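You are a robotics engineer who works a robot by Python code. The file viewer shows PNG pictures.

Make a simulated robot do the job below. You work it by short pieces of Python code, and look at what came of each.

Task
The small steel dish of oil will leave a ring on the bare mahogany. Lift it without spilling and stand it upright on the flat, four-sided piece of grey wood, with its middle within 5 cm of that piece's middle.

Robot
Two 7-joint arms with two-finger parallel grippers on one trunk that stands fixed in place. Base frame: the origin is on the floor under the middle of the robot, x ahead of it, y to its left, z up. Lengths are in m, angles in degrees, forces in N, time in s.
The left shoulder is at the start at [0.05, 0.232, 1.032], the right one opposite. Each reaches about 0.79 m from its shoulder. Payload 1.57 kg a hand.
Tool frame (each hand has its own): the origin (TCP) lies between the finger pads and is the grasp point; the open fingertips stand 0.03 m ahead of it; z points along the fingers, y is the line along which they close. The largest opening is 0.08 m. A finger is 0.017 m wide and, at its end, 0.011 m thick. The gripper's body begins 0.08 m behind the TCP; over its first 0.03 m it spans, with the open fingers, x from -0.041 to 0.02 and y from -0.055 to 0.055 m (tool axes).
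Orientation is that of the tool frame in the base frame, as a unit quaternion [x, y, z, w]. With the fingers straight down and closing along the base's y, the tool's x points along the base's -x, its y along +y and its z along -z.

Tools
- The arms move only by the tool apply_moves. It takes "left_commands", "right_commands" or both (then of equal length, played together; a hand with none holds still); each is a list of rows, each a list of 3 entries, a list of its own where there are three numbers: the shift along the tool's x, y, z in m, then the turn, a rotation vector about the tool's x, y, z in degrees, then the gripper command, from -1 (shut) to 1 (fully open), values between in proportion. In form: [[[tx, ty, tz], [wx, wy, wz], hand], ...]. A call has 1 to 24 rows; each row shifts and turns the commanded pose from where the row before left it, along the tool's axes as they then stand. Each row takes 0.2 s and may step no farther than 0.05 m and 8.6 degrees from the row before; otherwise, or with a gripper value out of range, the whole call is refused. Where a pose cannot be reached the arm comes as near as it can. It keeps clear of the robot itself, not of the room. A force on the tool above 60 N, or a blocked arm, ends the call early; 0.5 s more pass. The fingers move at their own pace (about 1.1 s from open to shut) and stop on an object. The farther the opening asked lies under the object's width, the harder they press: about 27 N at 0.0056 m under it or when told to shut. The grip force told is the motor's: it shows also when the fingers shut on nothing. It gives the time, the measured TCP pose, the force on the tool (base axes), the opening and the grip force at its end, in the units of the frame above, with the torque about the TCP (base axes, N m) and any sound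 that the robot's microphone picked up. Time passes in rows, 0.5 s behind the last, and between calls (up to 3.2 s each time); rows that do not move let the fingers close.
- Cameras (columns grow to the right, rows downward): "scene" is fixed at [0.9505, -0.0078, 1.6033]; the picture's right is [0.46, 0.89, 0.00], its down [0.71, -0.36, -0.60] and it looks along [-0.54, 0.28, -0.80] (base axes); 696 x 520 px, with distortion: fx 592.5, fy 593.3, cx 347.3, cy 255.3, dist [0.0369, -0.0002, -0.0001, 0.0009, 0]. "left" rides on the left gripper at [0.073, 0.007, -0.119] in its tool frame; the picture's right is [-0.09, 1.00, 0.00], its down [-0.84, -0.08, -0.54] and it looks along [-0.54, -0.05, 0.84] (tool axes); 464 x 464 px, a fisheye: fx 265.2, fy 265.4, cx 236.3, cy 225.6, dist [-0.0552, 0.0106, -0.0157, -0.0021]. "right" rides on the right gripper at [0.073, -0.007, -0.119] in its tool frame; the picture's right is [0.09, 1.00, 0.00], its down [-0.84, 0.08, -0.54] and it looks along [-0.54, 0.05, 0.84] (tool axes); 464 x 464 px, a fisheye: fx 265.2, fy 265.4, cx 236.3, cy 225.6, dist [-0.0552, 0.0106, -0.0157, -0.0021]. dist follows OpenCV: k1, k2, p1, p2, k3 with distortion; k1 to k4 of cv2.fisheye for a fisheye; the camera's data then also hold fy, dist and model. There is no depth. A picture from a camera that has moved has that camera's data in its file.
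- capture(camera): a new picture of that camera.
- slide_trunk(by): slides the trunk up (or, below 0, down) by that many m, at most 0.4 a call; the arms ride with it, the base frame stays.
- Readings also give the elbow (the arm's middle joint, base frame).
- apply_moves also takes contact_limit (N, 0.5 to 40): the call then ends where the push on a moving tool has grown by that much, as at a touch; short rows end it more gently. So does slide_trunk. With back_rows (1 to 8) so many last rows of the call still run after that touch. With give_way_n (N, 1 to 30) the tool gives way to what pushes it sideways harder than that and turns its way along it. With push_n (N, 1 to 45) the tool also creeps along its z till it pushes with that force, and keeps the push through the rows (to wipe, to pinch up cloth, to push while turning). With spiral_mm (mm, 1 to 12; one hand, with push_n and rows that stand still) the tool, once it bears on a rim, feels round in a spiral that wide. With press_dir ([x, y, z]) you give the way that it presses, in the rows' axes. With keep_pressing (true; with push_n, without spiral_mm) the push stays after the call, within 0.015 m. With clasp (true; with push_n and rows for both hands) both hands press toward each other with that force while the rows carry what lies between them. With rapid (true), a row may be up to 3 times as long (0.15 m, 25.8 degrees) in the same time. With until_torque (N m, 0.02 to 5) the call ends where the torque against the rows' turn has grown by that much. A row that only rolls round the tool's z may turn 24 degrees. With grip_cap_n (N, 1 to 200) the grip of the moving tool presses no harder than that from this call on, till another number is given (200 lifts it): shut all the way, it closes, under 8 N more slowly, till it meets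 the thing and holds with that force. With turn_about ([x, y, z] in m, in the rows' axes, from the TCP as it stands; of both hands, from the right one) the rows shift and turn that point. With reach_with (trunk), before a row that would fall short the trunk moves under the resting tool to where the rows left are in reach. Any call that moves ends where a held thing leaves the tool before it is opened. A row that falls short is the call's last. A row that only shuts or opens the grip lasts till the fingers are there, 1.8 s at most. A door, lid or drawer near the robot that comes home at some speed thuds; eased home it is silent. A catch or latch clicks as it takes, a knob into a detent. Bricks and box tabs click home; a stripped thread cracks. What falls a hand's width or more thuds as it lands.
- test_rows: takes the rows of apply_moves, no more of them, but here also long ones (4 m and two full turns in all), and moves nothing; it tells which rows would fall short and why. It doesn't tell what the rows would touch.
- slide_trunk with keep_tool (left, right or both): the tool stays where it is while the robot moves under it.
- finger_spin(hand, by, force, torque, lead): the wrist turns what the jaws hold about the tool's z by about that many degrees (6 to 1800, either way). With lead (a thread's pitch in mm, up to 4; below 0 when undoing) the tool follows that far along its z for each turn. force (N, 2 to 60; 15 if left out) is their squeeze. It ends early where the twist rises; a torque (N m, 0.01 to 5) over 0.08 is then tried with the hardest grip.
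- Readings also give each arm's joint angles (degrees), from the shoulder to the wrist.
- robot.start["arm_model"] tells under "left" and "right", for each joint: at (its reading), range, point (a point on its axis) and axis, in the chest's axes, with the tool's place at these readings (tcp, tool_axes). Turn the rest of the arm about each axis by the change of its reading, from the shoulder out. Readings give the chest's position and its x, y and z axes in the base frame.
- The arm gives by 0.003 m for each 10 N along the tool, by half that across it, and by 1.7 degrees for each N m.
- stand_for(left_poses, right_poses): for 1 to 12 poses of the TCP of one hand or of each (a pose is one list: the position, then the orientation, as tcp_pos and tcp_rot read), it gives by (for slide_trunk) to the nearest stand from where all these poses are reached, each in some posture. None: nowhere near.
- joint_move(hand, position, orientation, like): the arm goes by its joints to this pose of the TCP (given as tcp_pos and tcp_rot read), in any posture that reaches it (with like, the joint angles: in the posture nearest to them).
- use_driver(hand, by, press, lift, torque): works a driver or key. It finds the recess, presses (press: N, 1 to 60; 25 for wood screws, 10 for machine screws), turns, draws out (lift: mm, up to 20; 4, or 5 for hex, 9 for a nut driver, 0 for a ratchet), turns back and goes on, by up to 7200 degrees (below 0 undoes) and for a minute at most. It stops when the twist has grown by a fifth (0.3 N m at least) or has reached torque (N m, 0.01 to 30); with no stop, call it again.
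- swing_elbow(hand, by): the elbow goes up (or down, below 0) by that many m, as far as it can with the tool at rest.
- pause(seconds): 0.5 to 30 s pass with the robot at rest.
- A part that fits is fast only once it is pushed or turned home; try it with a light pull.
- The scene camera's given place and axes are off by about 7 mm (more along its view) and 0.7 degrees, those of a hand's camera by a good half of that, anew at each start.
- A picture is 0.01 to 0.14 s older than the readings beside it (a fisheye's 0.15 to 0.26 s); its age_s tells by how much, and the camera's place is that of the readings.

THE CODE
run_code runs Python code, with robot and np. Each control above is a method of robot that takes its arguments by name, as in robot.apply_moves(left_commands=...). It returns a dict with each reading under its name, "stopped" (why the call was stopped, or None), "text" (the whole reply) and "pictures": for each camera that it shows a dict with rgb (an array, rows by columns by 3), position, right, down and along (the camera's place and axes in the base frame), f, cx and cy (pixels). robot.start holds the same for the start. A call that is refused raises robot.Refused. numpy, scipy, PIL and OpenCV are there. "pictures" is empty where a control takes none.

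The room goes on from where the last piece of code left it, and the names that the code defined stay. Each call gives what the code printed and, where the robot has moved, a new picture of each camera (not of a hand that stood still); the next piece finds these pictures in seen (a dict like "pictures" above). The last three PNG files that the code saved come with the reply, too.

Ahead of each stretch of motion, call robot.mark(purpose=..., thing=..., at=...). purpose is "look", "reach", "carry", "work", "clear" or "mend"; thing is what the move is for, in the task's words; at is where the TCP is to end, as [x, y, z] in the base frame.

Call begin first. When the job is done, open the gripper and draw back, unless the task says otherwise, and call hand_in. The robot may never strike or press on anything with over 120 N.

Request:
begin()

```text
The code runs in /workdir/runs/start0.
time: 0.0
left_tcp_pos: [0.3567, 0.3621, 1.0447]
left_tcp_rot: [-0.001, 1.0, 0.0, 0.0]
left_wrist_force: [-0.7, 0.8, 1.0]
left_wrist_torque: [0.03, 0.02, -0.01]
left_gripper_width: 0.08
left_finger_force: 0.0
left_joint angles: [-9.7, 124.1, 29.7, 101.0, 126.8, -98.5, 25.9]
left_elbow: [0.0957, 0.4703, 1.1981]
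right_tcp_pos: [0.4098, 0.0387, 1.0669]
right_tcp_rot: [0.001, 1.0, 0.0, 0.0]
right_wrist_force: [0.0, -0.8, 0.3]
right_wrist_torque: [-0.04, 0.02, -0.01]
right_gripper_width: 0.08
right_finger_force: 0.1
right_joint angles: [112.9, -2.4, -71.0, 64.1, 104.3, -115.2, 73.6]
right_elbow: [0.3156, -0.2019, 1.1537]
trunk travel left (down, up): [-0.2, 0.243]
chest position: [0.0001, 0.0006, 1.0317]
chest axes: [[1.0, -0.0002, 0.0], [0.0002, 1.0, 0.0], [0.0, 0.0, 1.0]]
at 0 s; pictures: scene, right, left
```

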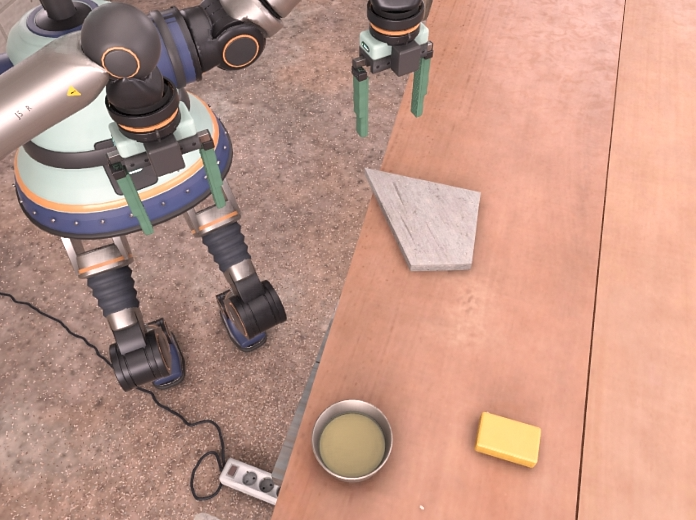

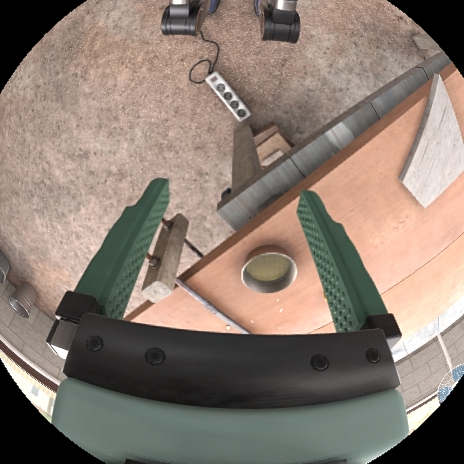

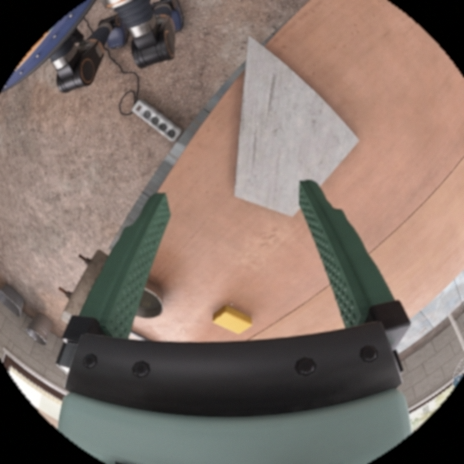

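```python
import cv2
from PIL import Image
print(robot.start.keys())
P=robot.start['pictures']
for k,v in P.items():
    print(k,{a:b for a,b in v.items() if a!='rgb'})
    Image.fromarray(v['rgb']).resize((v['rgb'].shape[1]*2,v['rgb'].shape[0]*2),Image.LANCZOS).save(k+'0.png')
print(robot.start['arm_model'])
```

```text
dict_keys(['stopped', 'text', 'time', 'left_tcp_pos', 'left_tcp_rot', 'left_wrist_force', 'left_wrist_torque', 'left_gripper_width', 'left_finger_force', 'left_joint angles', 'left_elbow', 'right_tcp_pos', 'right_tcp_rot', 'right_wrist_force', 'right_wrist_torque', 'right_gripper_width', 'right_finger_force', 'right_joint angles', 'right_elbow', 'trunk travel left (down, up)', 'chest position', 'chest axes', 'pictures', 'arm_model'])
scene {'position': array([ 0.9505, -0.0078,  1.6033]), 'right': array([0.4582, 0.8888, 0.    ]), 'down': array([ 0.7079, -0.3649, -0.6048]), 'along': array([-0.5376,  0.2771, -0.7964]), 'f': 592.5, 'cx': 347.3, 'cy': 255.3, 'fy': 593.3, 'dist': array([ 0.0369, -0.0002, -0.0001,  0.0009,  0.    ]), 'model': 'radial', 'age_s': 0.032}
right {'position': array([0.3365, 0.0329, 1.1866]), 'right': array([-0.0905,  0.9959,  0.0013]), 'down': array([0.8365, 0.0753, 0.5427]), 'along': array([ 0.5404,  0.0501, -0.8399]), 'f': 265.2, 'cx': 236.3, 'cy': 225.6, 'fy': 265.4, 'dist': array([-0.0552,  0.0106, -0.0157, -0.0021]), 'model': 'fisheye', 'age_s': 0.163}
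left {'position': array([0.28  , 0.3692, 1.162 ]), 'right': array([9.170e-02, 9.958e-01, 3.000e-04]), 'down': array([ 0.8364, -0.0772,  0.5427]), 'along': array([ 0.5405, -0.0495, -0.8398]), 'f': 265.2, 'cx': 236.3, 'cy': 225.6, 'fy': 265.4, 'dist': array([-0.0552,  0.0106, -0.0157, -0.0021]), 'model': 'fisheye', 'age_s': 0.192}
{'left': {'at': [-9.65, 124.14, 29.67, 100.99, 126.79, -98.48, 25.86], 'range': [[-66.0, 170.0], [-23.0, 147.0], [-147.0, 147.0], [2.0, 144.0], [-164.0, 164.0], [-115.0, 115.0], [-172.0, 172.0]], 'point': [[0.05, 0.1677, 0.0], [0.05, 0.2321, 0.0], [0.0583, 0.3052, 0.0489], [0.0962, 0.4703, 0.1681], [0.1828, 0.4462, 0.1934], [0.3553, 0.3628, 0.2221], [0.3554, 0.3628, 0.1671]], 'axis': [[0.0, -1.0, 0.0], [0.9858, 0.0, -0.1676], [-0.0941, -0.8277, -0.5532], [0.3674, 0.4876, -0.792], [-0.8904, 0.4304, -0.1481], [-0.4352, -0.9003, 0.0], [-0.0006, 0.0003, 1.0]], 'slides': [False, False, False, False, False, False, False], 'tcp': [0.3555, 0.3628, 0.0121], 'tool_axes': [[-1.0, -0.0011, -0.0006], [-0.0011, 1.0, -0.0003], [0.0006, -0.0003, -1.0]]}, 'right': {'at': [112.86, -2.38, -71.03, 64.07, 104.34, -115.16, 73.58], 'range': [[-66.0, 170.0], [-23.0, 147.0], [-147.0, 147.0], [2.0, 144.0], [-164.0, 164.0], [-115.0, 115.0], [-172.0, 172.0]], 'point': [[0.05, -0.1677, 0.0], [0.05, -0.2321, 0.0], [0.1313, -0.2284, 0.0343], [0.3179, -0.2009, 0.12], [0.3592, -0.1293, 0.1633], [0.4089, 0.0389, 0.2457], [0.409, 0.0389, 0.1907]], 'axis': [[0.0, -1.0, 0.0], [0.3885, 0.0, -0.9214], [0.9206, 0.0416, 0.3882], [-0.355, -0.3247, 0.8767], [0.2564, 0.868, 0.4253], [0.959, -0.2836, 0.0007], [0.0007, -0.0001, -1.0]], 'slides': [False, False, False, False, False, False, False], 'tcp': [0.4091, 0.0389, 0.0357], 'tool_axes': [[-1.0, 0.001, -0.0007], [0.001, 1.0, -0.0001], [0.0007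, -0.0001, -1.0]]}}
at 0 s; pictures: scene0.png, right0.png, left0.png
```

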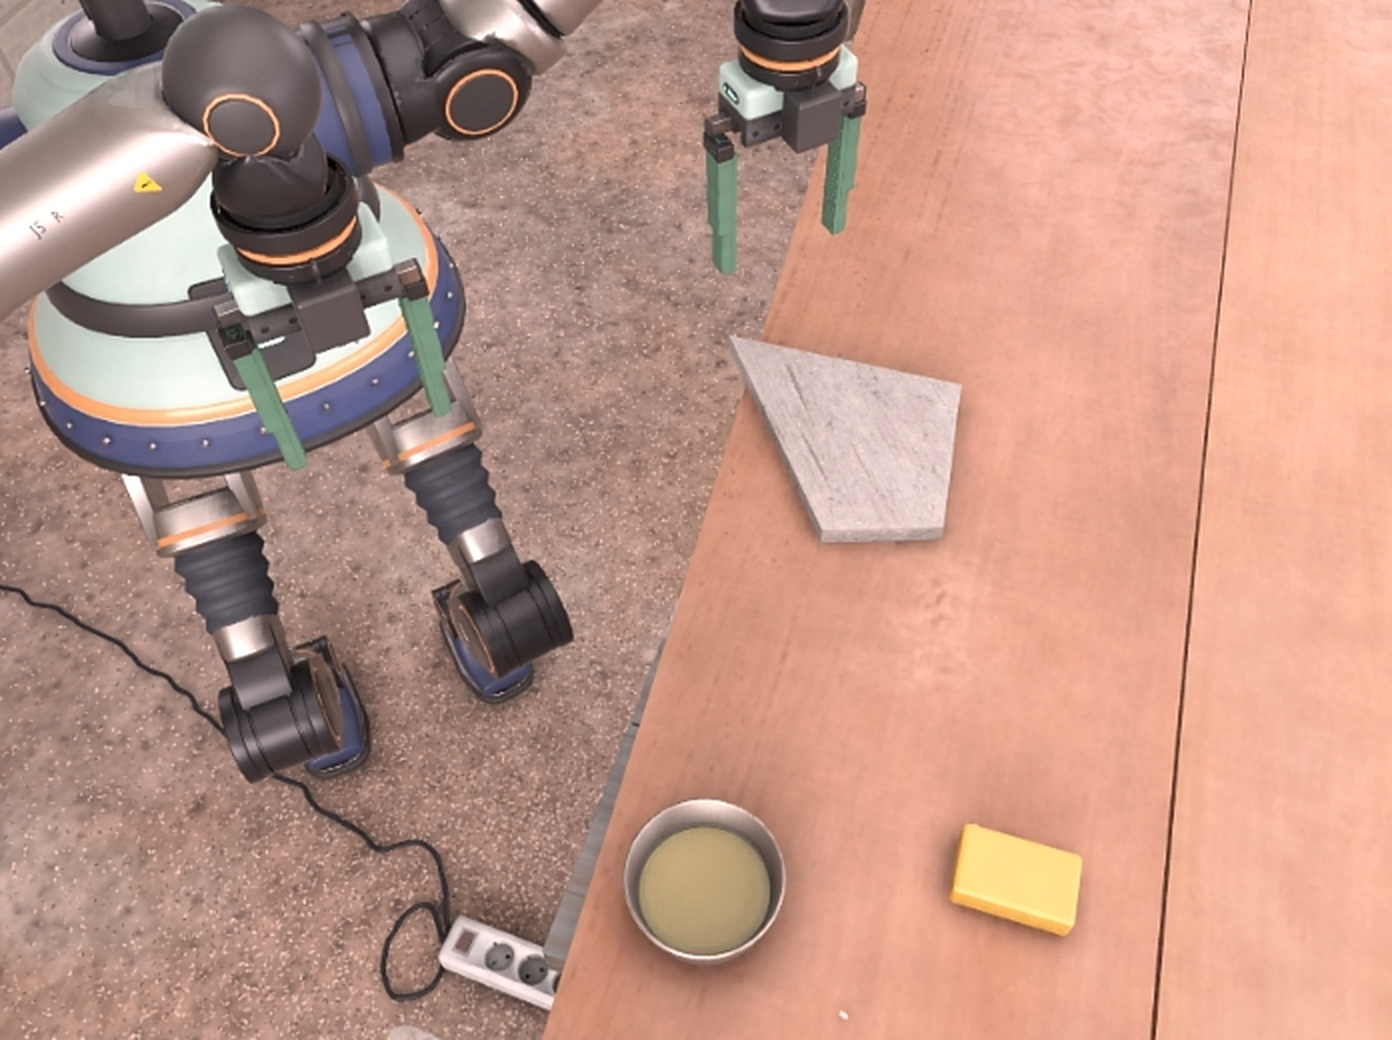

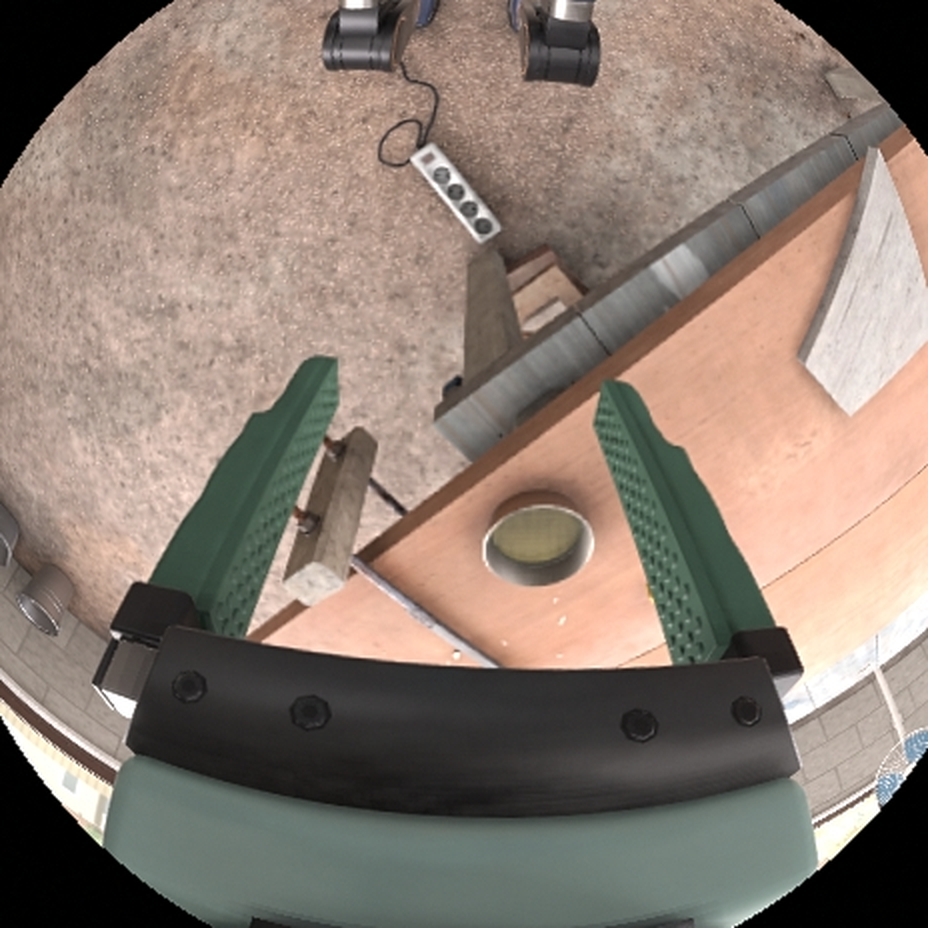

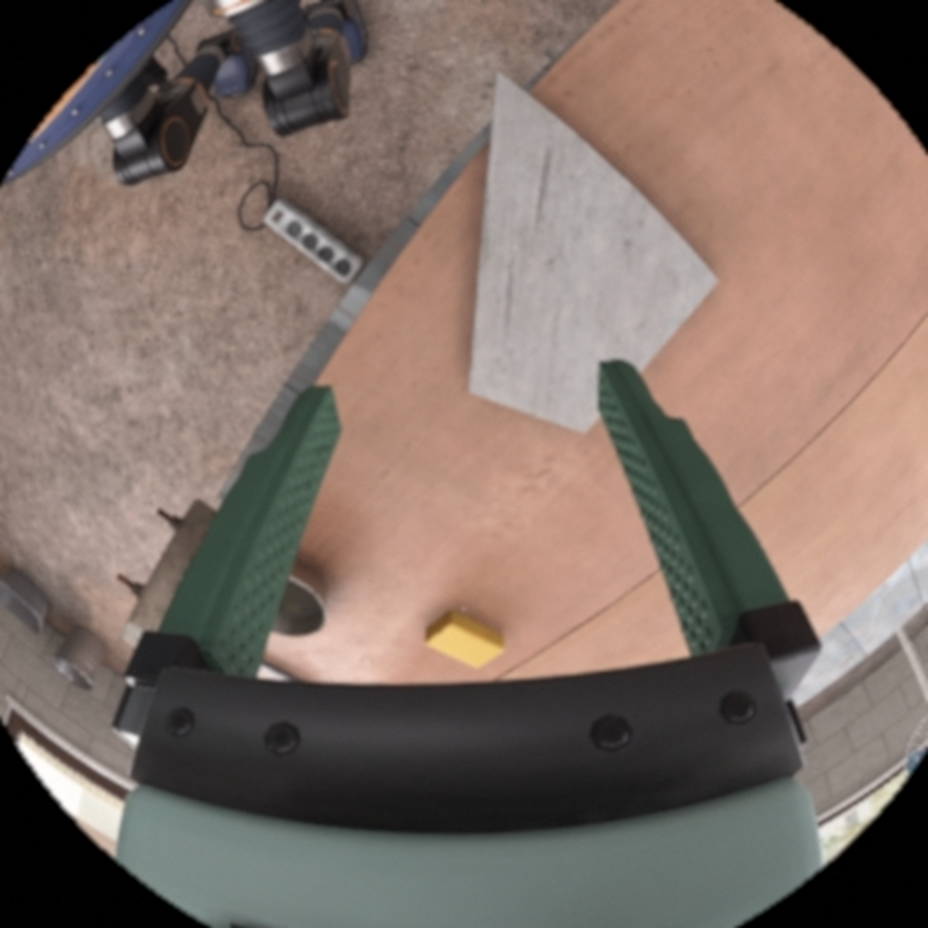

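```python
from scipy.spatial.transform import Rotation as Ro
from scipy.optimize import least_squares
def K(c): return np.array([[c['f'],0,c['cx']],[0,c['fy'],c['cy']],[0,0,1.]])
def Rm(c): return np.array([c['right'],c['down'],c['along']])
def ray(c,uv):
    p=np.array(uv,float).reshape(-1,1,2)
    if c['model']=='fisheye':
        # own inverse (supports large angles)
        out=[]
        for u,v in p[:,0]:
            x=(u-c['cx'])/c['f'];y=(v-c['cy'])/c['fy'];rd=np.hypot(x,y);th=rd;k=c['dist']
            for i in range(30):
                f=th*(1+k[0]*th**2+k[1]*th**4+k[2]*th**6+k[3]*th**8)-rd
                th-=f/(1+3*k[0]*th**2+5*k[1]*th**4+7*k[2]*th**6+9*k[3]*th**8)
            out.append([np.sin(th)*x/rd,np.sin(th)*y/rd,np.cos(th)])
        d=np.array(out)
    else:
        n=cv2.undistortPoints(p,K(c),np.array(c['dist']))[:,0]
        d=np.c_[n,np.ones(len(n))]
    d=d@Rm(c); d/=np.linalg.norm(d,axis=1)[:,None]
    return d if np.ndim(uv)>1 else d[0]
def proj(c,X):
    X=np.atleast_2d(X); q=(X-c['position'])@Rm(c).T
    if c['model']=='fisheye':
        r=np.hypot(q[:,0],q[:,1]);th=np.arctan2(r,q[:,2]);k=c['dist']
        td=th*(1+k[0]*th**2+k[1]*th**4+k[2]*th**6+k[3]*th**8)
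        return np.c_[c['cx']+c['f']*td*q[:,0]/r,c['cy']+c['fy']*td*q[:,1]/r]
    return cv2.projectPoints(q,np.zeros(3),np.zeros(3),K(c),np.array(c['dist']))[0][:,0]
def tri(obs):
    A=np.zeros((3,3));b=np.zeros(3)
    for c,uv in obs:
        d=ray(c,uv);M=np.eye(3)-np.outer(d,d);A+=M;b+=M@c['position']
    X=np.linalg.solve(A,b)
    return X,[np.round(proj(c,X)[0]-uv,1) for c,uv in obs]
def onz(c,uv,z):
    d=ray(c,uv);t=(z-c['position'][2])/d[...,2]
    return c['position']+d*np.expand_dims(t,-1)
def crop(c,x0,y0,x1,y1,s,name,pts=None):
    im=cv2.resize(c['rgb'][y0:y1,x0:x1],None,fx=s,fy=s,interpolation=cv2.INTER_CUBIC).copy()
    for x in range((x0//10+1)*10,x1,10):
        X=int((x-x0+.5)*s);cv2.line(im,(X,0),(X,8),(0,0,255),1)
        if x%20==0: cv2.putText(im,str(x),(X-12,20),0,0.4,(0,0,255),1)
    for y in range((y0//10+1)*10,y1,10):
        Y=int((y-y0+.5)*s);cv2.line(im,(0,Y),(8,Y),(0,0,255),1)
        if y%20==0: cv2.putText(im,str(y),(10,Y+4),0,0.4,(0,0,255),1)
    if pts is not None:
        for u,v in pts: cv2.circle(im,(int((u-x0+.5)*s),int((v-y0+.5)*s)),1,(255,0,0),-1)
    Image.fromarray(im).save(name)
S,Rr,L=P['scene'],P['right'],P['left']
h=lambda u,v:(u/2-.25,v/2-.25)
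for nm,o in dict(A=[(S,h(729,335)),(Rr,h(877,147)),(L,h(499,72))],B=[(S,h(962,385)),(L,h(718,281))],C=[(S,h(943,528)),(Rr,h(851,416)),(L,h(584,434))],D=[(S,h(823,531)),(Rr,h(805,362)),(L,h(471,391))]).items():
    print(nm,tri(o))
print(tri([(S,h(705,881)),(Rr,h(538,545))]))
crop(S,300,385,410,495,8,'a.png');crop(Rr,225,230,315,305,10,'b.png')
```

```text
A (array([0.22323316, 0.39740286, 0.79242937]), [array([-3., -1.]), array([-0.6,  0.3]), array([4.2, 1.4])])
B (array([0.38332784, 0.55872234, 0.78719366]), [array([-3.2,  1.7]), array([3.8, 1.4])])
C (array([0.51130097, 0.4482884 , 0.79250872]), [array([-3.7, -0.8]), array([-1.8,  0.7]), array([4.7, 0.9])])
D (array([0.46502322, 0.35793929, 0.78998731]), [array([-3.7, -1.3]), array([-1.7,  0.9]), array([4.7, 0.8])])
(array([0.69322008, 0.13196873, 0.79642559]), [array([-0.3,  0.2]), array([0.2, 0. ])])
at 0 s; pictures: a.png, b.png
```

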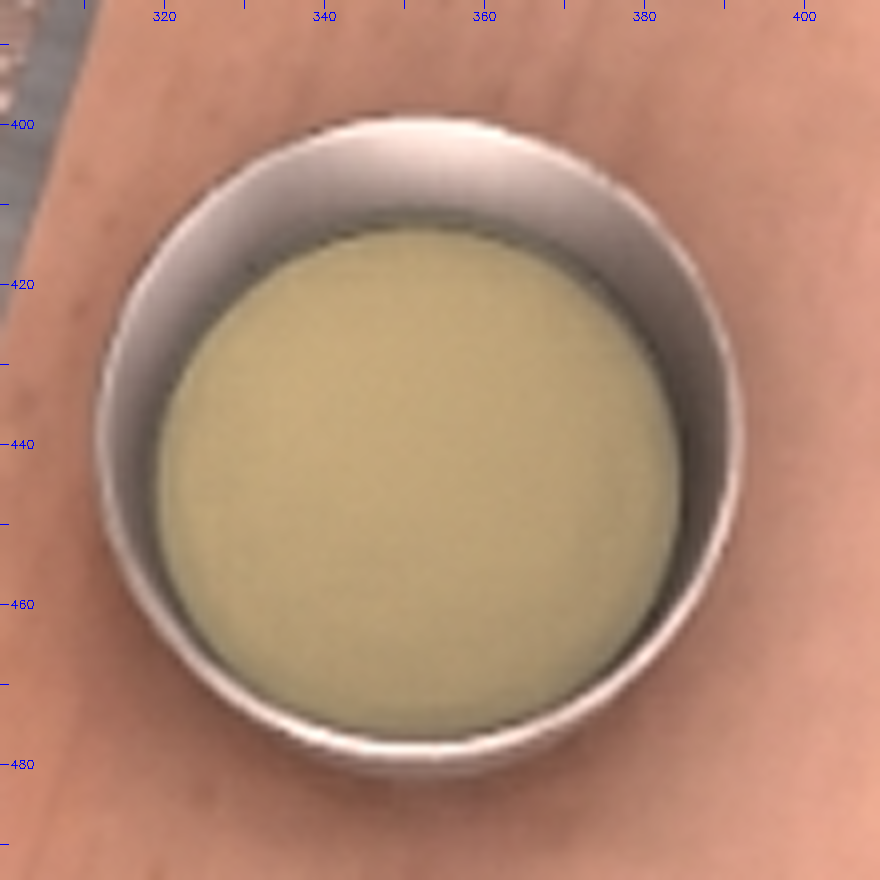

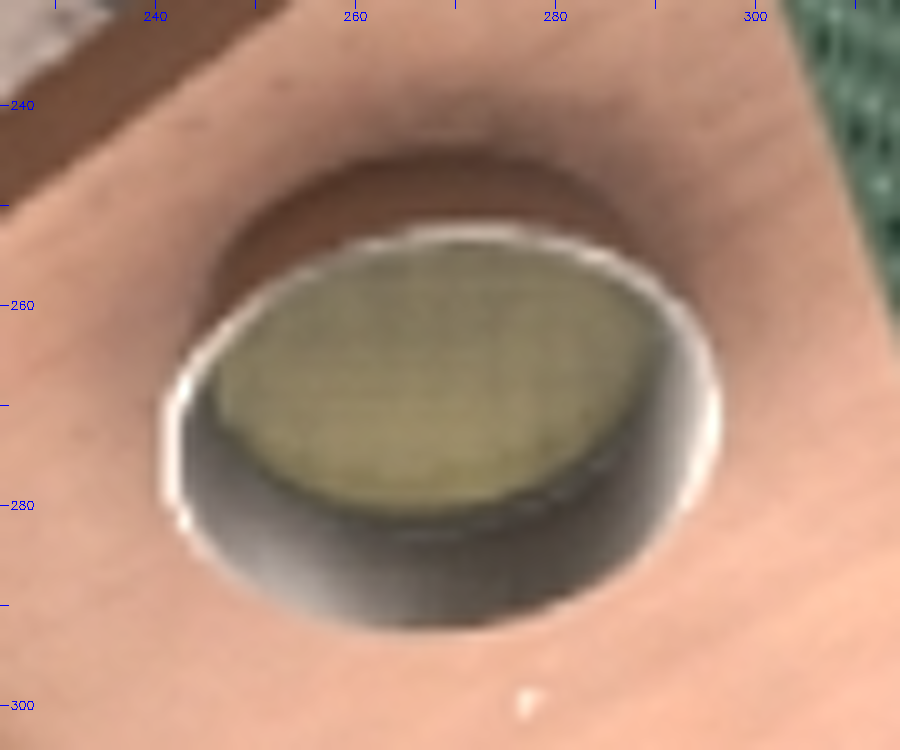

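```python
def cv(pts,x0,y0,s): return np.array(pts,float)/s+[x0-.5,y0-.5]
rimS=cv([(420,120),(100,435),(737,430),(415,751),(190,213),(645,210),(200,668),(640,660),(300,736),(530,730)],300,385,8)
rimR=cv([(480,231),(170,440),(714,410),(430,630),(260,305),(640,282),(250,587),(620,572),(360,249),(570,244)],225,230,10)
oilS=cv([(420,227),(157,485),(682,480),(230,303),(610,305),(200,630),(640,630)],300,385,8)
oilR=cv([(420,517),(215,385),(670,335),(300,490),(560,475),(630,410)],225,230,10)
footR=cv([(450,148),(350,162),(550,165),(270,208),(610,205)],225,230,10)
def fitc(obs,x0,fixz=None):
    def res(p):
        z=p[2] if fixz is None else fixz
        return np.concatenate([np.linalg.norm(onz(c,pts,z)[:,:2]-p[:2],axis=1)-p[3] for c,pts in obs])
    r=least_squares(res,x0);return r.x,np.abs(r.fun).max()
print(fitc([(S,rimS),(Rr,rimR)],[.69,.13,.8,.05]))
print(fitc([(S,oilS),(Rr,oilR)],[.69,.13,.8,.05]))
for z in [.74,.75,.76,.77,.78]: print(z,fitc([(Rr,footR)],[.69,.13,z,.05],z))
for nm,o in dict(y1=[(S,h(843,1015)),(Rr,(277,299.5))]).items(): print(tri(o))
crop(S,355,155,495,285,7,'a.png');crop(Rr,385,60,464,220,6,'b.png');crop(L,220,25,370,230,5,'c.png')
```

```text
(array([0.69144832, 0.13180347, 0.80388903, 0.05476576]), np.float64(0.0010232879222135324))
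(array([0.69168084, 0.13269799, 0.7763046 , 0.04648487]), np.float64(0.0020201254422525586))
0.74 (array([0.71467188, 0.13769461, 0.73608738, 0.05071729]), np.float64(0.0003845630478915424))
0.75 (array([0.70620405, 0.13534811, 1.77849475, 0.04958163]), np.float64(0.0003759568350884951))
0.76 (array([0.69773628, 0.13300161, 0.74402251, 0.04844602]), np.float64(0.0003673422172553245))
0.77 (array([0.68926847, 0.13065511, 0.7659429 , 0.04731038]), np.float64(0.00035873231789518983))
0.78 (array([0.68080064, 0.12830861, 0.77987738, 0.04617472]), np.float64(0.00035012652773387665))
(array([0.80607313, 0.17557072, 0.76988851]), [array([-0.9,  0.7]), array([0.6, 0.1])])
at 0 s; pictures: a.png, b.png, c.png
```

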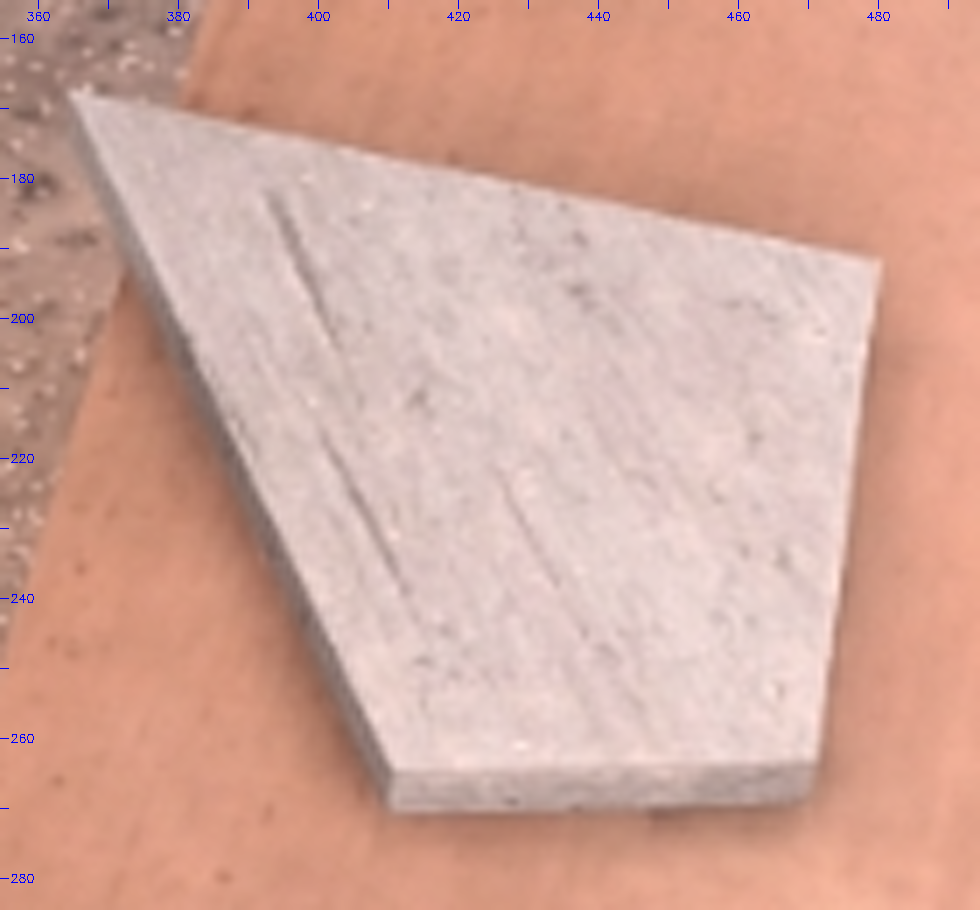

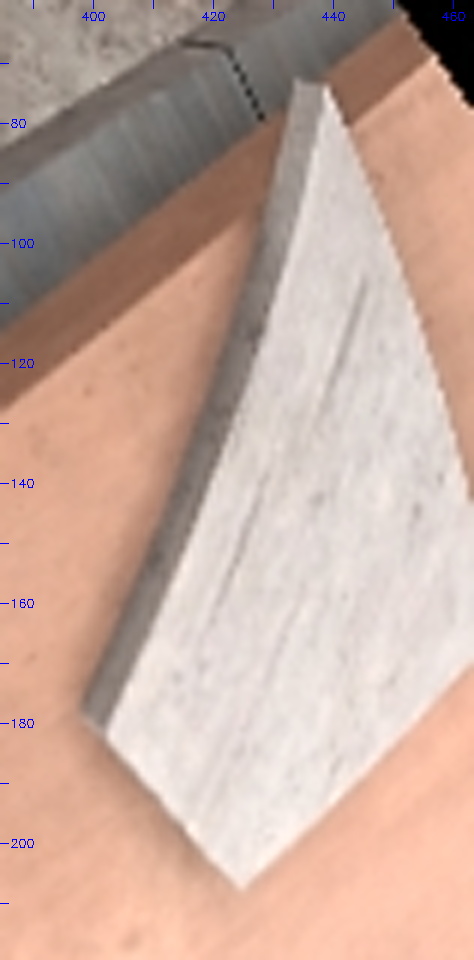

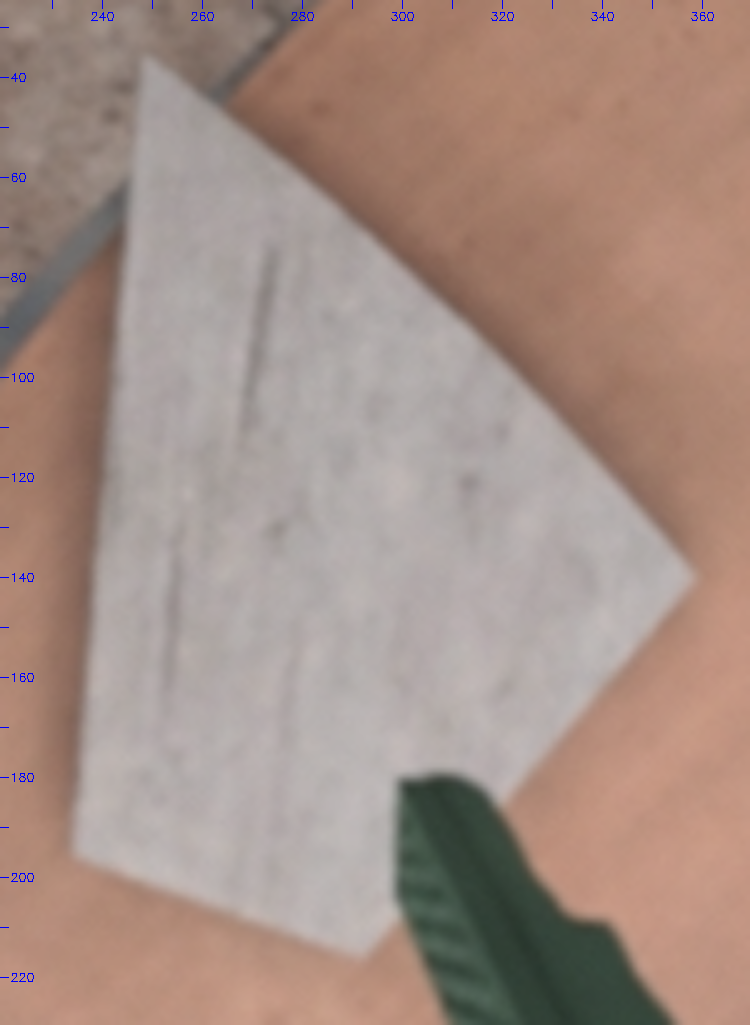

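```python
wS=cv([(66,90),(882,262),(817,760),(393,767)],355,155,7)
wR=cv([(326,86),(243,890),(108,735)],385,60,6)
wL=cv([(144,53),(699,577),(365,962),(72,854)],220,25,5)
W=np.array([tri(o)[0] for o in [[(S,wS[0]),(Rr,wR[0]),(L,wL[0])],[(S,wS[1]),(L,wL[1])],[(S,wS[2]),(Rr,wR[1]),(L,wL[2])],[(S,wS[3]),(Rr,wR[2]),(L,wL[3])]]])
def centroid(W):
    x,y=W[:,0],W[:,1];x1,y1=np.roll(x,-1),np.roll(y,-1);c=x*y1-x1*y;A=c.sum()/2
    return np.array([((x+x1)*c).sum(),((y+y1)*c).sum()])/6/A
print(W,centroid(W),W.mean(0),(W.max(0)+W.min(0))/2)
def ori(phi,al,sg):
    phi,al=np.radians([phi,al]);u=np.array([np.cos(phi),np.sin(phi),0]);Z=np.array([0,0,1.])
    z=np.sin(al)*u-np.cos(al)*Z;y=sg*(np.cos(al)*u+np.sin(al)*Z)
    return Ro.from_matrix(np.c_[np.cross(y,z),y,z])
def rows_from(p0,R0,poses,grips):
    out=[];p,R=np.array(p0),R0
    for (q,Q),g in zip(poses,grips):
        out.append([list(map(float,R.inv().apply(q-p))),list(map(float,np.degrees((R.inv()*Q).as_rotvec()))),float(g)]);p,R=np.array(q),Q
    return out
st=robot.start
p0=np.array(st['left_tcp_pos']);R0=Ro.from_quat(st['left_tcp_rot'])
C=np.array([.6915,.132,.804]);Wc=np.r_[centroid(W),.788]
def grasp(C,phi,al,sg,depth=.019,r=.0548):
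    R=ori(phi,al,sg);u=np.array([np.cos(np.radians(phi)),np.sin(np.radians(phi)),0])
    return C-r*u+R.apply([0,0,depth-.03]),R
for sg in (1,-1):
  for phi,phi2 in ((-9,10),(-25,-10)):
    g,R=grasp(C,phi,11,sg);g2,R2=grasp(Wc+[0,0,.037],phi2,11,sg)
    ps=[(g-R.apply([0,0,.06]),R),(g,R),(g+[0,0,.06],R),(g2+[0,0,.04],R2),(g2,R2),(g2-R2.apply([0,0,.1]),R2)]
    r=robot.test_rows(left_commands=rows_from(p0,R0,ps,[0]*6));print(sg,phi,np.degrees((R0.inv()*R).magnitude()),g,r['text'])
```

```text
[[0.2236682  0.39647739 0.79423086]
 [0.38252125 0.55915723 0.78737059]
 [0.51117935 0.44866475 0.79283918]
 [0.46472633 0.35627636 0.79359875]] [0.38301883 0.44203154] [0.39552378 0.44014393 0.79200984] [0.36742378 0.4577168  0.79080072]
1 -9 99.56350765021725 [0.63530162 0.14090095 0.8147979 ] left hand would fall short: row 1, 2, 3, 4 (row 1: joint 1, 2 at its end (1 is at the shoulder); short by 0.112 m and 29.0 degrees; another posture of the arm reaches the last pose; with reach_with the robot looks for a place from which the rows are in reach)
1 -25 115.44963021206316 [0.63993208 0.15604651 0.8147979 ] left hand would fall short: row 1, 2, 3, 4 (row 1: joint 1, 2 at its end (1 is at the shoulder); short by 0.098 m and 30.0 degrees; another posture of the arm reaches the last pose; with reach_with the robot looks for a place from which the rows are in reach)
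-1 -9 81.50240458748854 [0.63530162 0.14090095 0.8147979 ] left hand would fall short: row 1, 2, 3, 4 (row 1: joint 1, 2 at its end (1 is at the shoulder); short by 0.104 m and 21.0 degrees; another posture of the arm reaches the last pose; with reach_with the robot looks for a place from which the rows are in reach)
-1 -25 65.71066933750897 [0.63993208 0.15604651 0.8147979 ] left hand would fall short: row 1, 2, 3, 4 (row 1: joint 1, 2 at its end (1 is at the shoulder); short by 0.096 m and 16.0 degrees; another posture of the arm reaches the last pose; with reach_with the robot looks for a place from which the rows are in reach)
at 0 s; pictures: scene
```

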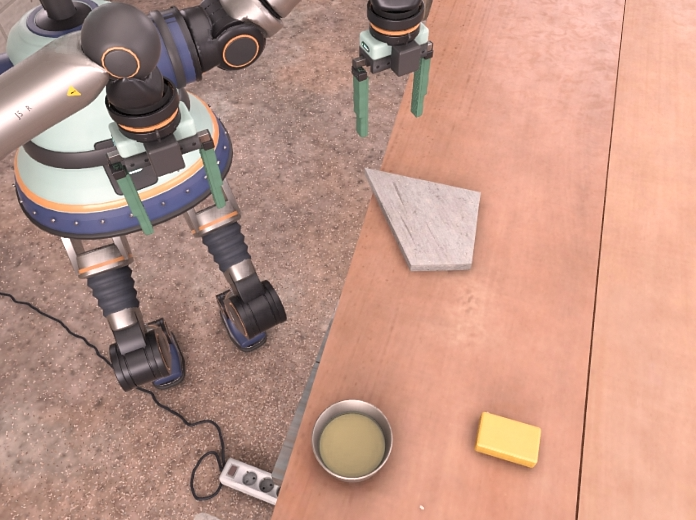

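```python
AM=st['arm_model']
def fk(q,side='left',chest=np.array([0,0.0006,1.0317]),allp=False):
    m=AM[side];R=np.eye(3);t=np.zeros(3);pts=[]
    for i in range(7):
        a=np.array(m['axis'][i]);a=a/np.linalg.norm(a);p=np.array(m['point'][i])
        pts.append(R@p+t+chest)
        Ri=Ro.from_rotvec(a*np.radians(q[i]-m['at'][i])).as_matrix()
        t=R@(p-Ri@p)+t;R=R@Ri
    P_=R@np.array(m['tcp'])+t+chest;Q=Ro.from_matrix(R@np.array(m['tool_axes']).T)
    return (P_,Q,np.array(pts)) if allp else (P_,Q)
lo,hi=np.array(AM['left']['range']).T
def ik(p,R,q0,w=1e-4,qref=None,chest=np.array([0,0.0006,1.0317])):
    qref=q0 if qref is None else qref
    def res(q):
        a,b=fk(q,chest=chest);return np.r_[(a-p)*10,(b*R.inv()).as_rotvec()*2,w*(q-qref)]
    r=least_squares(res,np.clip(q0,lo+1,hi-1),bounds=(lo,hi));return r.x,np.linalg.norm(r.fun[:6])
q0=np.array(st['left_joint angles'])
print(fk(q0,allp=True))
rng=np.random.default_rng(0)
for sg in (1,-1):
    g,R=grasp(C,-9,11,sg);pre=g-R.apply([0,0,.06])
    for i in range(10):
        q,e=ik(pre,R,rng.uniform(lo,hi) if i else q0)
        if e<.01: print(sg,q.round(),fk(q,allp=True)[2][3].round(3))
    g2,R2=grasp(Wc+[0,0,.037],10,11,sg)
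    print(robot.stand_for(left_poses=[list(pre)+list(R.as_quat()),list(g)+list(R.as_quat()),list(g2)+list(R2.as_quat())])['text'])
```

```text
(array([0.35541782, 0.36332968, 1.0435405 ]), Rotation.from_matrix(array([[-9.99998882e-01, -1.46216476e-03, -3.13652014e-04],
                            [-1.46185782e-03,  9.99998455e-01, -9.76623161e-04],
                            [ 3.15079513e-04, -9.76163555e-04, -9.99999474e-01]])), array([[0.05      , 0.1683    , 1.0317    ],
       [0.05      , 0.2327    , 1.0317    ],
       [0.05833407, 0.30583461, 1.08054242],
       [0.09631482, 0.47101594, 1.19960396],
       [0.18292059, 0.44690609, 1.22487479],
       [0.35540973, 0.36347186, 1.25354055],
       [0.35545948, 0.3634346 , 1.19854049]]))
1 [ 116.    4. -147.   49.  -36.   63.  104.] [0.323 0.244 1.144]
1 [ 115.  -23.  147.   49. -136.  -66. -107.] [0.306 0.128 1.134]
1 [ 115.  -23.  147.   49. -136.  -66. -107.] [0.306 0.128 1.134]
1 [  72.   -2.  -17.   49. -164.  108.   97.] [0.335 0.215 0.957]
1 [  74.    3.  -29.   49.   30. -106.  -78.] [0.338 0.238 0.966]
by: None
-1 [  75.  -23.   32.   49.  142.  104. -105.] [0.32  0.127 0.975]
-1 [ 101.   15. -103.   49.  -80.   79.  -65.] [0.336 0.289 1.08 ]
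by: None
at 0 s; pictures: scene
```

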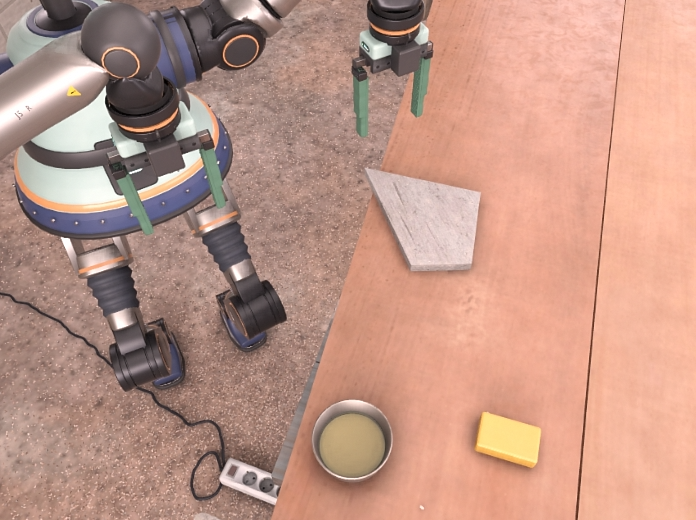

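```python
def pl(p,R): return [float(x) for x in list(p)+list(R.as_quat())]
for sg in (1,-1):
  for phi in (-9,-30,-60):
    g,R=grasp(C,phi,11,sg);pre=g-R.apply([0,0,.06])
    g2,R2=grasp(Wc+[0,0,.037],phi+20,11,sg)
    print(sg,phi,[robot.stand_for(left_poses=[pl(*x)])['text'] for x in [(pre,R),(g,R),(g2,R2)]])
```

```text
1 -9 ['by: 0.0', 'by: None', 'by: 0.0']
1 -30 ['by: 0.0', 'by: None', 'by: 0.0']
1 -60 ['by: None', 'by: None', 'by: 0.0']
-1 -9 ['by: 0.0', 'by: None', 'by: 0.0']
-1 -30 ['by: 0.0', 'by: None', 'by: 0.0']
-1 -60 ['by: None', 'by: None', 'by: 0.0']
at 0 s; pictures: scene
```

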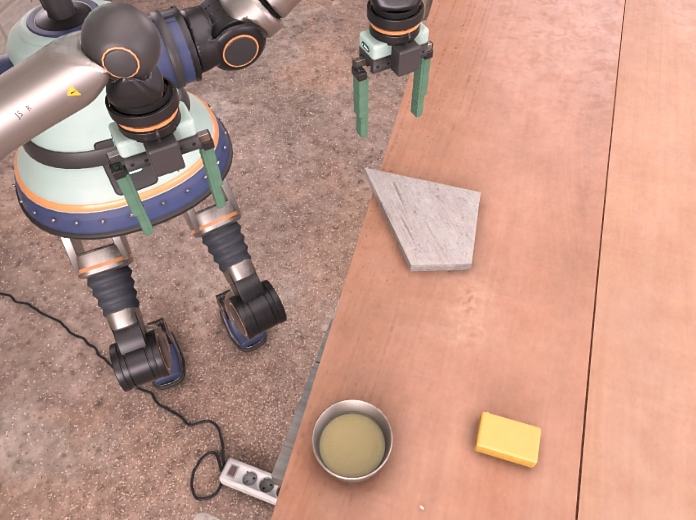

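```python
g,R=grasp(C,-9,11,-1)
for d in ([0,0,0],[-.005,0,0],[-.01,0,0],[-.02,0,0],[-.04,0,0],[0,0,.02],[0,0,.04],[0,0,.06],[0.02,0,.06]):
    q,e=ik(g+d,R,np.array([101,15,-103,49,100,-79,115.]))
    print(d,robot.stand_for(left_poses=[pl(g+d,R)])['text'],q.round(),round(e,4))
for al in (13,15,20):
    g_,R_=grasp(C,-9,al,-1);print(al,robot.stand_for(left_poses=[pl(g_,R_)])['text'])
print(robot.test_rows(left_commands=rows_from(p0,R0,[(g,R)],[0]))['text'])
```

```text
[0, 0, 0] by: None [  94.   12. -104.   44.   98.  -73.  112.] 0.0
[-0.005, 0, 0] by: 0.0 [  95.   13. -105.   47.   98.  -73.  114.] 0.0
[-0.01, 0, 0] by: 0.0 [  95.   15. -105.   50.   98.  -73.  116.] 0.0
[-0.02, 0, 0] by: 0.0 [  96.   17. -105.   55.   97.  -72.  119.] 0.0
[-0.04, 0, 0] by: 0.0 [  97.   21. -106.   64.   96.  -72.  124.] 0.0
[0, 0, 0.02] by: None [  96.   12. -104.   44.   99.  -75.  112.] 0.0
[0, 0, 0.04] by: None [  98.   12. -103.   43.  100.  -77.  112.] 0.0
[0, 0, 0.06] by: None [ 100.   12. -103.   42.  100.  -80.  111.] 0.0
[0.02, 0, 0.06] by: None [  98.    4. -102.   25.  101.  -81.  102.] 0.0001
13 by: 0.0
15 by: 0.0
20 by: 0.0
left hand would fall short: row 1 (row 1: joint 1, 2 at its end (1 is at the shoulder); short by 0.127 m and 24.0 degrees; another posture of the arm reaches the last pose; with reach_with the robot looks for a place from which the rows are in reach)
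at 0 s; pictures: scene
```

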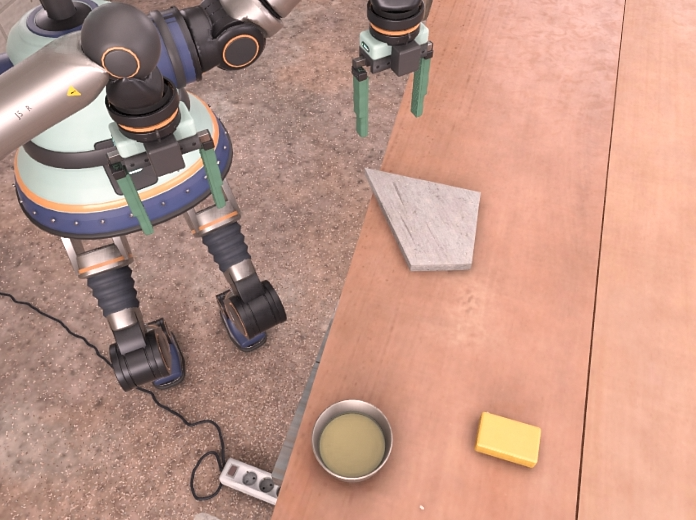

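```python
np.set_printoptions(suppress=True,precision=3,linewidth=160)
qr=np.array(st['right_joint angles']);pr,Qr,ptr=fk(qr,'right',allp=True)
def segd(A,B):
    a=np.concatenate([np.linspace(A[i],A[i+1],12) for i in range(len(A)-1)]);b=np.concatenate([np.linspace(B[i],B[i+1],12) for i in range(len(B)-1)])
    return np.linalg.norm(a[:,None]-b[None],axis=2).min()
RA=np.vstack([ptr[2:],pr])
for sg in (-1,1):
  for j3 in (-105,-75,-50):
    g,R=grasp(C,-9,11,sg);pre=g-R.apply([0,0,.075])
    ref=np.array([95,15,j3,49,100,-79,115. if sg<0 else -65])
    q,e=ik(pre,R,ref,w=np.array([0,0,1e-3,0,0,0,0]))
    print(sg,q.round(),round(e,4))
    for t in np.linspace(0,1,7):
        p_,Q_,pts=fk(q0+(q-q0)*t,allp=True);print('   ',p_,Q_.apply([0,0,1]),pts[3],round(segd(np.vstack([pts[2:],p_]),RA),3))
    qq=q
    g2,R2=grasp(Wc+[0,0,.037],20,11,sg)
    for t in np.linspace(0,1,4):
        qq,e=ik(g+(g2-g)*t+[0,0,.03],ori(-9+29*t,11,sg),qq);print('  carry',qq.round(),round(e,3))
```

```text
-1 [ 103.   15. -105.   50.  102.  -79.  115.] 0.0
    [0.355 0.363 1.044] [-0.    -0.001 -1.   ] [0.096 0.471 1.2  ] 0.328
    [0.36  0.453 0.999] [ 0.142 -0.281 -0.949] [0.056 0.515 1.117] 0.422
    [0.391 0.465 0.91 ] [ 0.196 -0.514 -0.835] [0.075 0.527 1.026] 0.454
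    [0.453 0.394 0.835] [ 0.125 -0.651 -0.749] [0.144 0.504 0.965] 0.427
    [0.516 0.283 0.806] [-0.004 -0.63  -0.776] [0.234 0.452 0.959] 0.37
    [0.567 0.188 0.821] [-0.029 -0.411 -0.911] [0.306 0.377 1.008] 0.288
    [0.621 0.143 0.888] [ 0.188 -0.03  -0.982] [0.333 0.29  1.092] 0.187
  carry [  98.   12. -106.   44.  101.  -76.  112.] 0.0
  carry [ 107.   42. -109.   88.   95.  -75.  136.] 0.0
  carry [ 113.   68. -111.  113.   89.  -81.  144.] 0.0
  carry [ 115.   97. -105.  125.   85.  -93.  138.] 0.0
-1 [ 90.  15. -75.  50.  76. -92. 115.] 0.0
    [0.355 0.363 1.044] [-0.    -0.001 -1.   ] [0.096 0.471 1.2  ] 0.328
    [0.362 0.462 1.009] [ 0.158 -0.204 -0.966] [0.059 0.515 1.118] 0.43
    [0.388 0.495 0.926] [ 0.22  -0.383 -0.897] [0.074 0.527 1.027] 0.457
    [0.447 0.447 0.846] [ 0.176 -0.508 -0.843] [0.135 0.506 0.96 ] 0.441
    [0.518 0.345 0.81 ] [ 0.074 -0.514 -0.854] [0.221 0.455 0.939] 0.408
    [0.577 0.233 0.825] [ 0.035 -0.348 -0.937] [0.298 0.38  0.971] 0.31
    [0.621 0.143 0.888] [ 0.188 -0.03  -0.982] [0.339 0.29  1.039] 0.188
  carry [ 87.  12. -76.  44.  74. -87. 112.] 0.0
  carry [ 83.  42. -74.  88.  76. -93. 134.] 0.0
  carry [ 80.  69. -72. 113.  81. -93. 143.] 0.0
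  carry [ 81.  97. -73. 125.  87. -89. 138.] 0.0
-1 [  81.   10.  -50.   50.   53. -102.  110.] 0.0
    [0.355 0.363 1.044] [-0.    -0.001 -1.   ] [0.096 0.471 1.2  ] 0.328
    [0.364 0.47  1.017] [ 0.179 -0.149 -0.972] [0.061 0.516 1.115] 0.436
    [0.387 0.517 0.937] [ 0.25  -0.287 -0.925] [0.075 0.527 1.021] 0.456
    [0.443 0.483 0.852] [ 0.219 -0.4   -0.89 ] [0.135 0.503 0.948] 0.441
    [0.518 0.386 0.808] [ 0.128 -0.424 -0.896] [0.218 0.447 0.918] 0.413
    [0.583 0.262 0.823] [ 0.078 -0.299 -0.951] [0.297 0.366 0.939] 0.32
    [0.621 0.143 0.888] [ 0.188 -0.03  -0.982] [0.341 0.27  0.999] 0.182
  carry [ 79.   8. -51.  44.  51. -95. 107.] 0.0
  carry [  64.   33.  -43.   88.   56. -109.  127.] 0.0
  carry [  49.   57.  -31.  113.   68. -111.  138.] 0.0
  carry [   1.   66.   23.  125.   73. -115.  134.] 0.0
1 [ 103.   15. -105.   50.  102.  -79.  -65.] 0.0
    [0.355 0.363 1.044] [-0.    -0.001 -1.   ] [0.096 0.471 1.2  ] 0.328
    [0.36  0.453 0.999] [ 0.142 -0.281 -0.949] [0.056 0.515 1.117] 0.422
    [0.391 0.465 0.91 ] [ 0.196 -0.514 -0.835] [0.075 0.527 1.026] 0.454
    [0.453 0.394 0.835] [ 0.125 -0.651 -0.749] [0.144 0.504 0.965] 0.426
    [0.516 0.283 0.806] [-0.004 -0.63  -0.776] [0.234 0.452 0.959] 0.37
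    [0.567 0.188 0.821] [-0.029 -0.411 -0.911] [0.306 0.378 1.008] 0.287
    [0.621 0.143 0.888] [ 0.188 -0.03  -0.982] [0.333 0.291 1.092] 0.187
  carry [  98.   12. -106.   44.  101.  -76.  -68.] 0.0
  carry [ 107.   42. -109.   88.   95.  -75.  -44.] 0.0
  carry [ 113.   68. -111.  113.   89.  -81.  -36.] 0.0
  carry [ 115.   97. -105.  125.   85.  -93.  -42.] 0.0
1 [ 90.  15. -75.  50.  76. -92. -65.] 0.0
    [0.355 0.363 1.044] [-0.    -0.001 -1.   ] [0.096 0.471 1.2  ] 0.328
    [0.362 0.462 1.009] [ 0.158 -0.204 -0.966] [0.059 0.515 1.118] 0.43
    [0.388 0.495 0.926] [ 0.22  -0.383 -0.897] [0.074 0.527 1.027] 0.457
    [0.447 0.447 0.846] [ 0.176 -0.508 -0.843] [0.135 0.506 0.96 ] 0.441
    [0.518 0.345 0.81 ] [ 0.074 -0.514 -0.855] [0.221 0.455 0.939] 0.408
    [0.577 0.233 0.825] [ 0.035 -0.347 -0.937] [0.298 0.38  0.971] 0.31
    [0.621 0.143 0.888] [ 0.188 -0.03  -0.982] [0.339 0.291 1.039] 0.188
  carry [ 87.  12. -76.  44.  74. -87. -68.] 0.0
  carry [ 83.  42. -74.  88.  76. -93. -46.] 0.0
  carry [ 80.  69. -72. 113.  81. -93. -37.] 0.0
  carry [ 81.  97. -73. 125.  87. -89. -42.] 0.0
1 [  81.   10.  -50.   50.   53. -102.  -70.] 0.0
    [0.355 0.363 1.044] [-0.    -0.001 -1.   ] [0.096 0.471 1.2  ] 0.328
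    [0.364 0.47  1.016] [ 0.179 -0.149 -0.972] [0.061 0.516 1.115] 0.436
    [0.387 0.517 0.937] [ 0.25  -0.287 -0.925] [0.075 0.527 1.021] 0.456
    [0.443 0.483 0.852] [ 0.218 -0.4   -0.89 ] [0.134 0.503 0.948] 0.441
    [0.518 0.386 0.809] [ 0.128 -0.424 -0.896] [0.218 0.447 0.918] 0.413
    [0.583 0.262 0.823] [ 0.078 -0.299 -0.951] [0.296 0.366 0.939] 0.32
    [0.621 0.143 0.888] [ 0.188 -0.03  -0.982] [0.341 0.27  0.998] 0.182
  carry [ 79.   8. -51.  44.  51. -95. -73.] 0.0
  carry [  64.   33.  -43.   88.   56. -109.  -53.] 0.0
  carry [  49.   57.  -31.  113.   68. -111.  -42.] 0.0
  carry [   1.   66.   23.  125.   73. -115.  -46.] 0.0
at 0 s; pictures: none, as the robot has not moved
```

```python
sg=1
g,R=grasp(C,-9,11,sg);pre=g-R.apply([0,0,.09])
q,e=ik(pre,R,np.array([95,15,-90,49,90,-85,-65.]),w=np.array([0,0,1e-3,0,0,0,0]));print(pre,q,e)
robot.mark(purpose="reach",thing="small steel dish of oil",at=[float(x) for x in pre])
try:
    r=robot.joint_move(hand="left",position=[float(x) for x in pre],orientation=[float(x) for x in R.as_quat()],like=[float(x) for x in q])
    print(r['text'])
except robot.Refused as e: print('refused',e)
```

```text
[0.618 0.144 0.903] [ 98.35   16.13  -90.     50.744  89.983 -86.96  -64.263] 1.0076014644312043e-11
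time: 4.3
left_tcp_pos: [0.6186, 0.1439, 0.9031]
left_tcp_rot: [0.757, 0.646, 0.064, 0.073]
left_wrist_force: [-1.0, 0.1, 0.1]
left_wrist_torque: [0.01, 0.0, -0.03]
left_gripper_width: 0.08
left_finger_force: 0.0
left_joint angles: [98.5, 16.4, -90.7, 51.2, 90.4, -86.5, -64.2]
left_elbow: [0.335, 0.2949, 1.0748]
right_tcp_pos: [0.4099, 0.0388, 1.0666]
right_tcp_rot: [0.001, 1.0, 0.0, 0.0]
right_wrist_force: [0.0, 0.2, 0.5]
right_wrist_torque: [0.03, 0.05, -0.01]
right_gripper_width: 0.08
right_finger_force: 0.1
right_joint angles: [112.7, -2.3, -71.1, 64.4, 104.3, -115.0, 73.7]
right_elbow: [0.3201, -0.1988, 1.1505]
trunk travel left (down, up): [-0.2, 0.243]
chest position: [0.0001, 0.0006, 1.0337]
chest axes: [[1.0, 0.0, -0.0002], [0.0, 1.0, -0.0001], [0.0002, 0.0001, 1.0]]
at 4 s; pictures: scene, left
```

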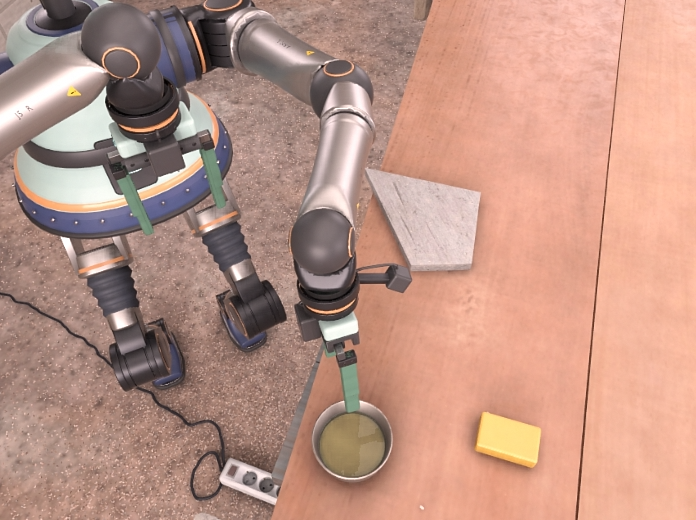

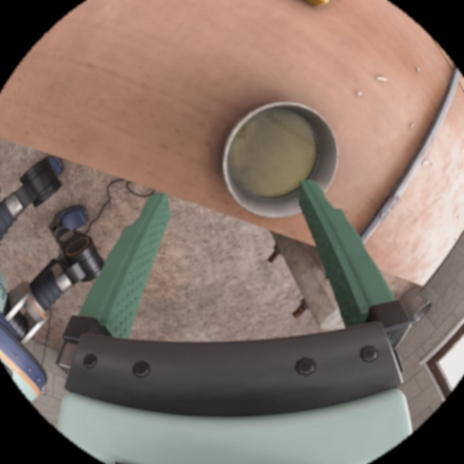

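```python
r1=r
L1=robot.capture(camera='left')['pictures']['left'];S1=robot.capture(camera='scene')['pictures']['scene']
def circ(c,r,n=72):
    t=np.linspace(0,2*np.pi,n,endpoint=False);return np.c_[c[0]+r*np.cos(t),c[1]+r*np.sin(t),np.full(n,c[2])]
crop(L1,205,85,355,235,6,'a.png',np.vstack([proj(L1,circ(C,.0548)),proj(L1,circ([.6917,.1327,.7763],.0465,36))]))
p1=np.array(r1['left_tcp_pos']);R1=Ro.from_quat(r1['left_tcp_rot'])
tips=np.array([[x,y,.03] for x in (-.0085,.0085) for y in (-.051,-.04,.04,.051)])
crop(S1,300,320,410,495,6,'b.png',proj(S1,p1+R1.apply(tips)))
crop(L1,120,160,350,260,5,'c.png',proj(L1,p1+R1.apply(tips)))
```

```text
at 4 s; pictures: a.png, b.png, c.png
```

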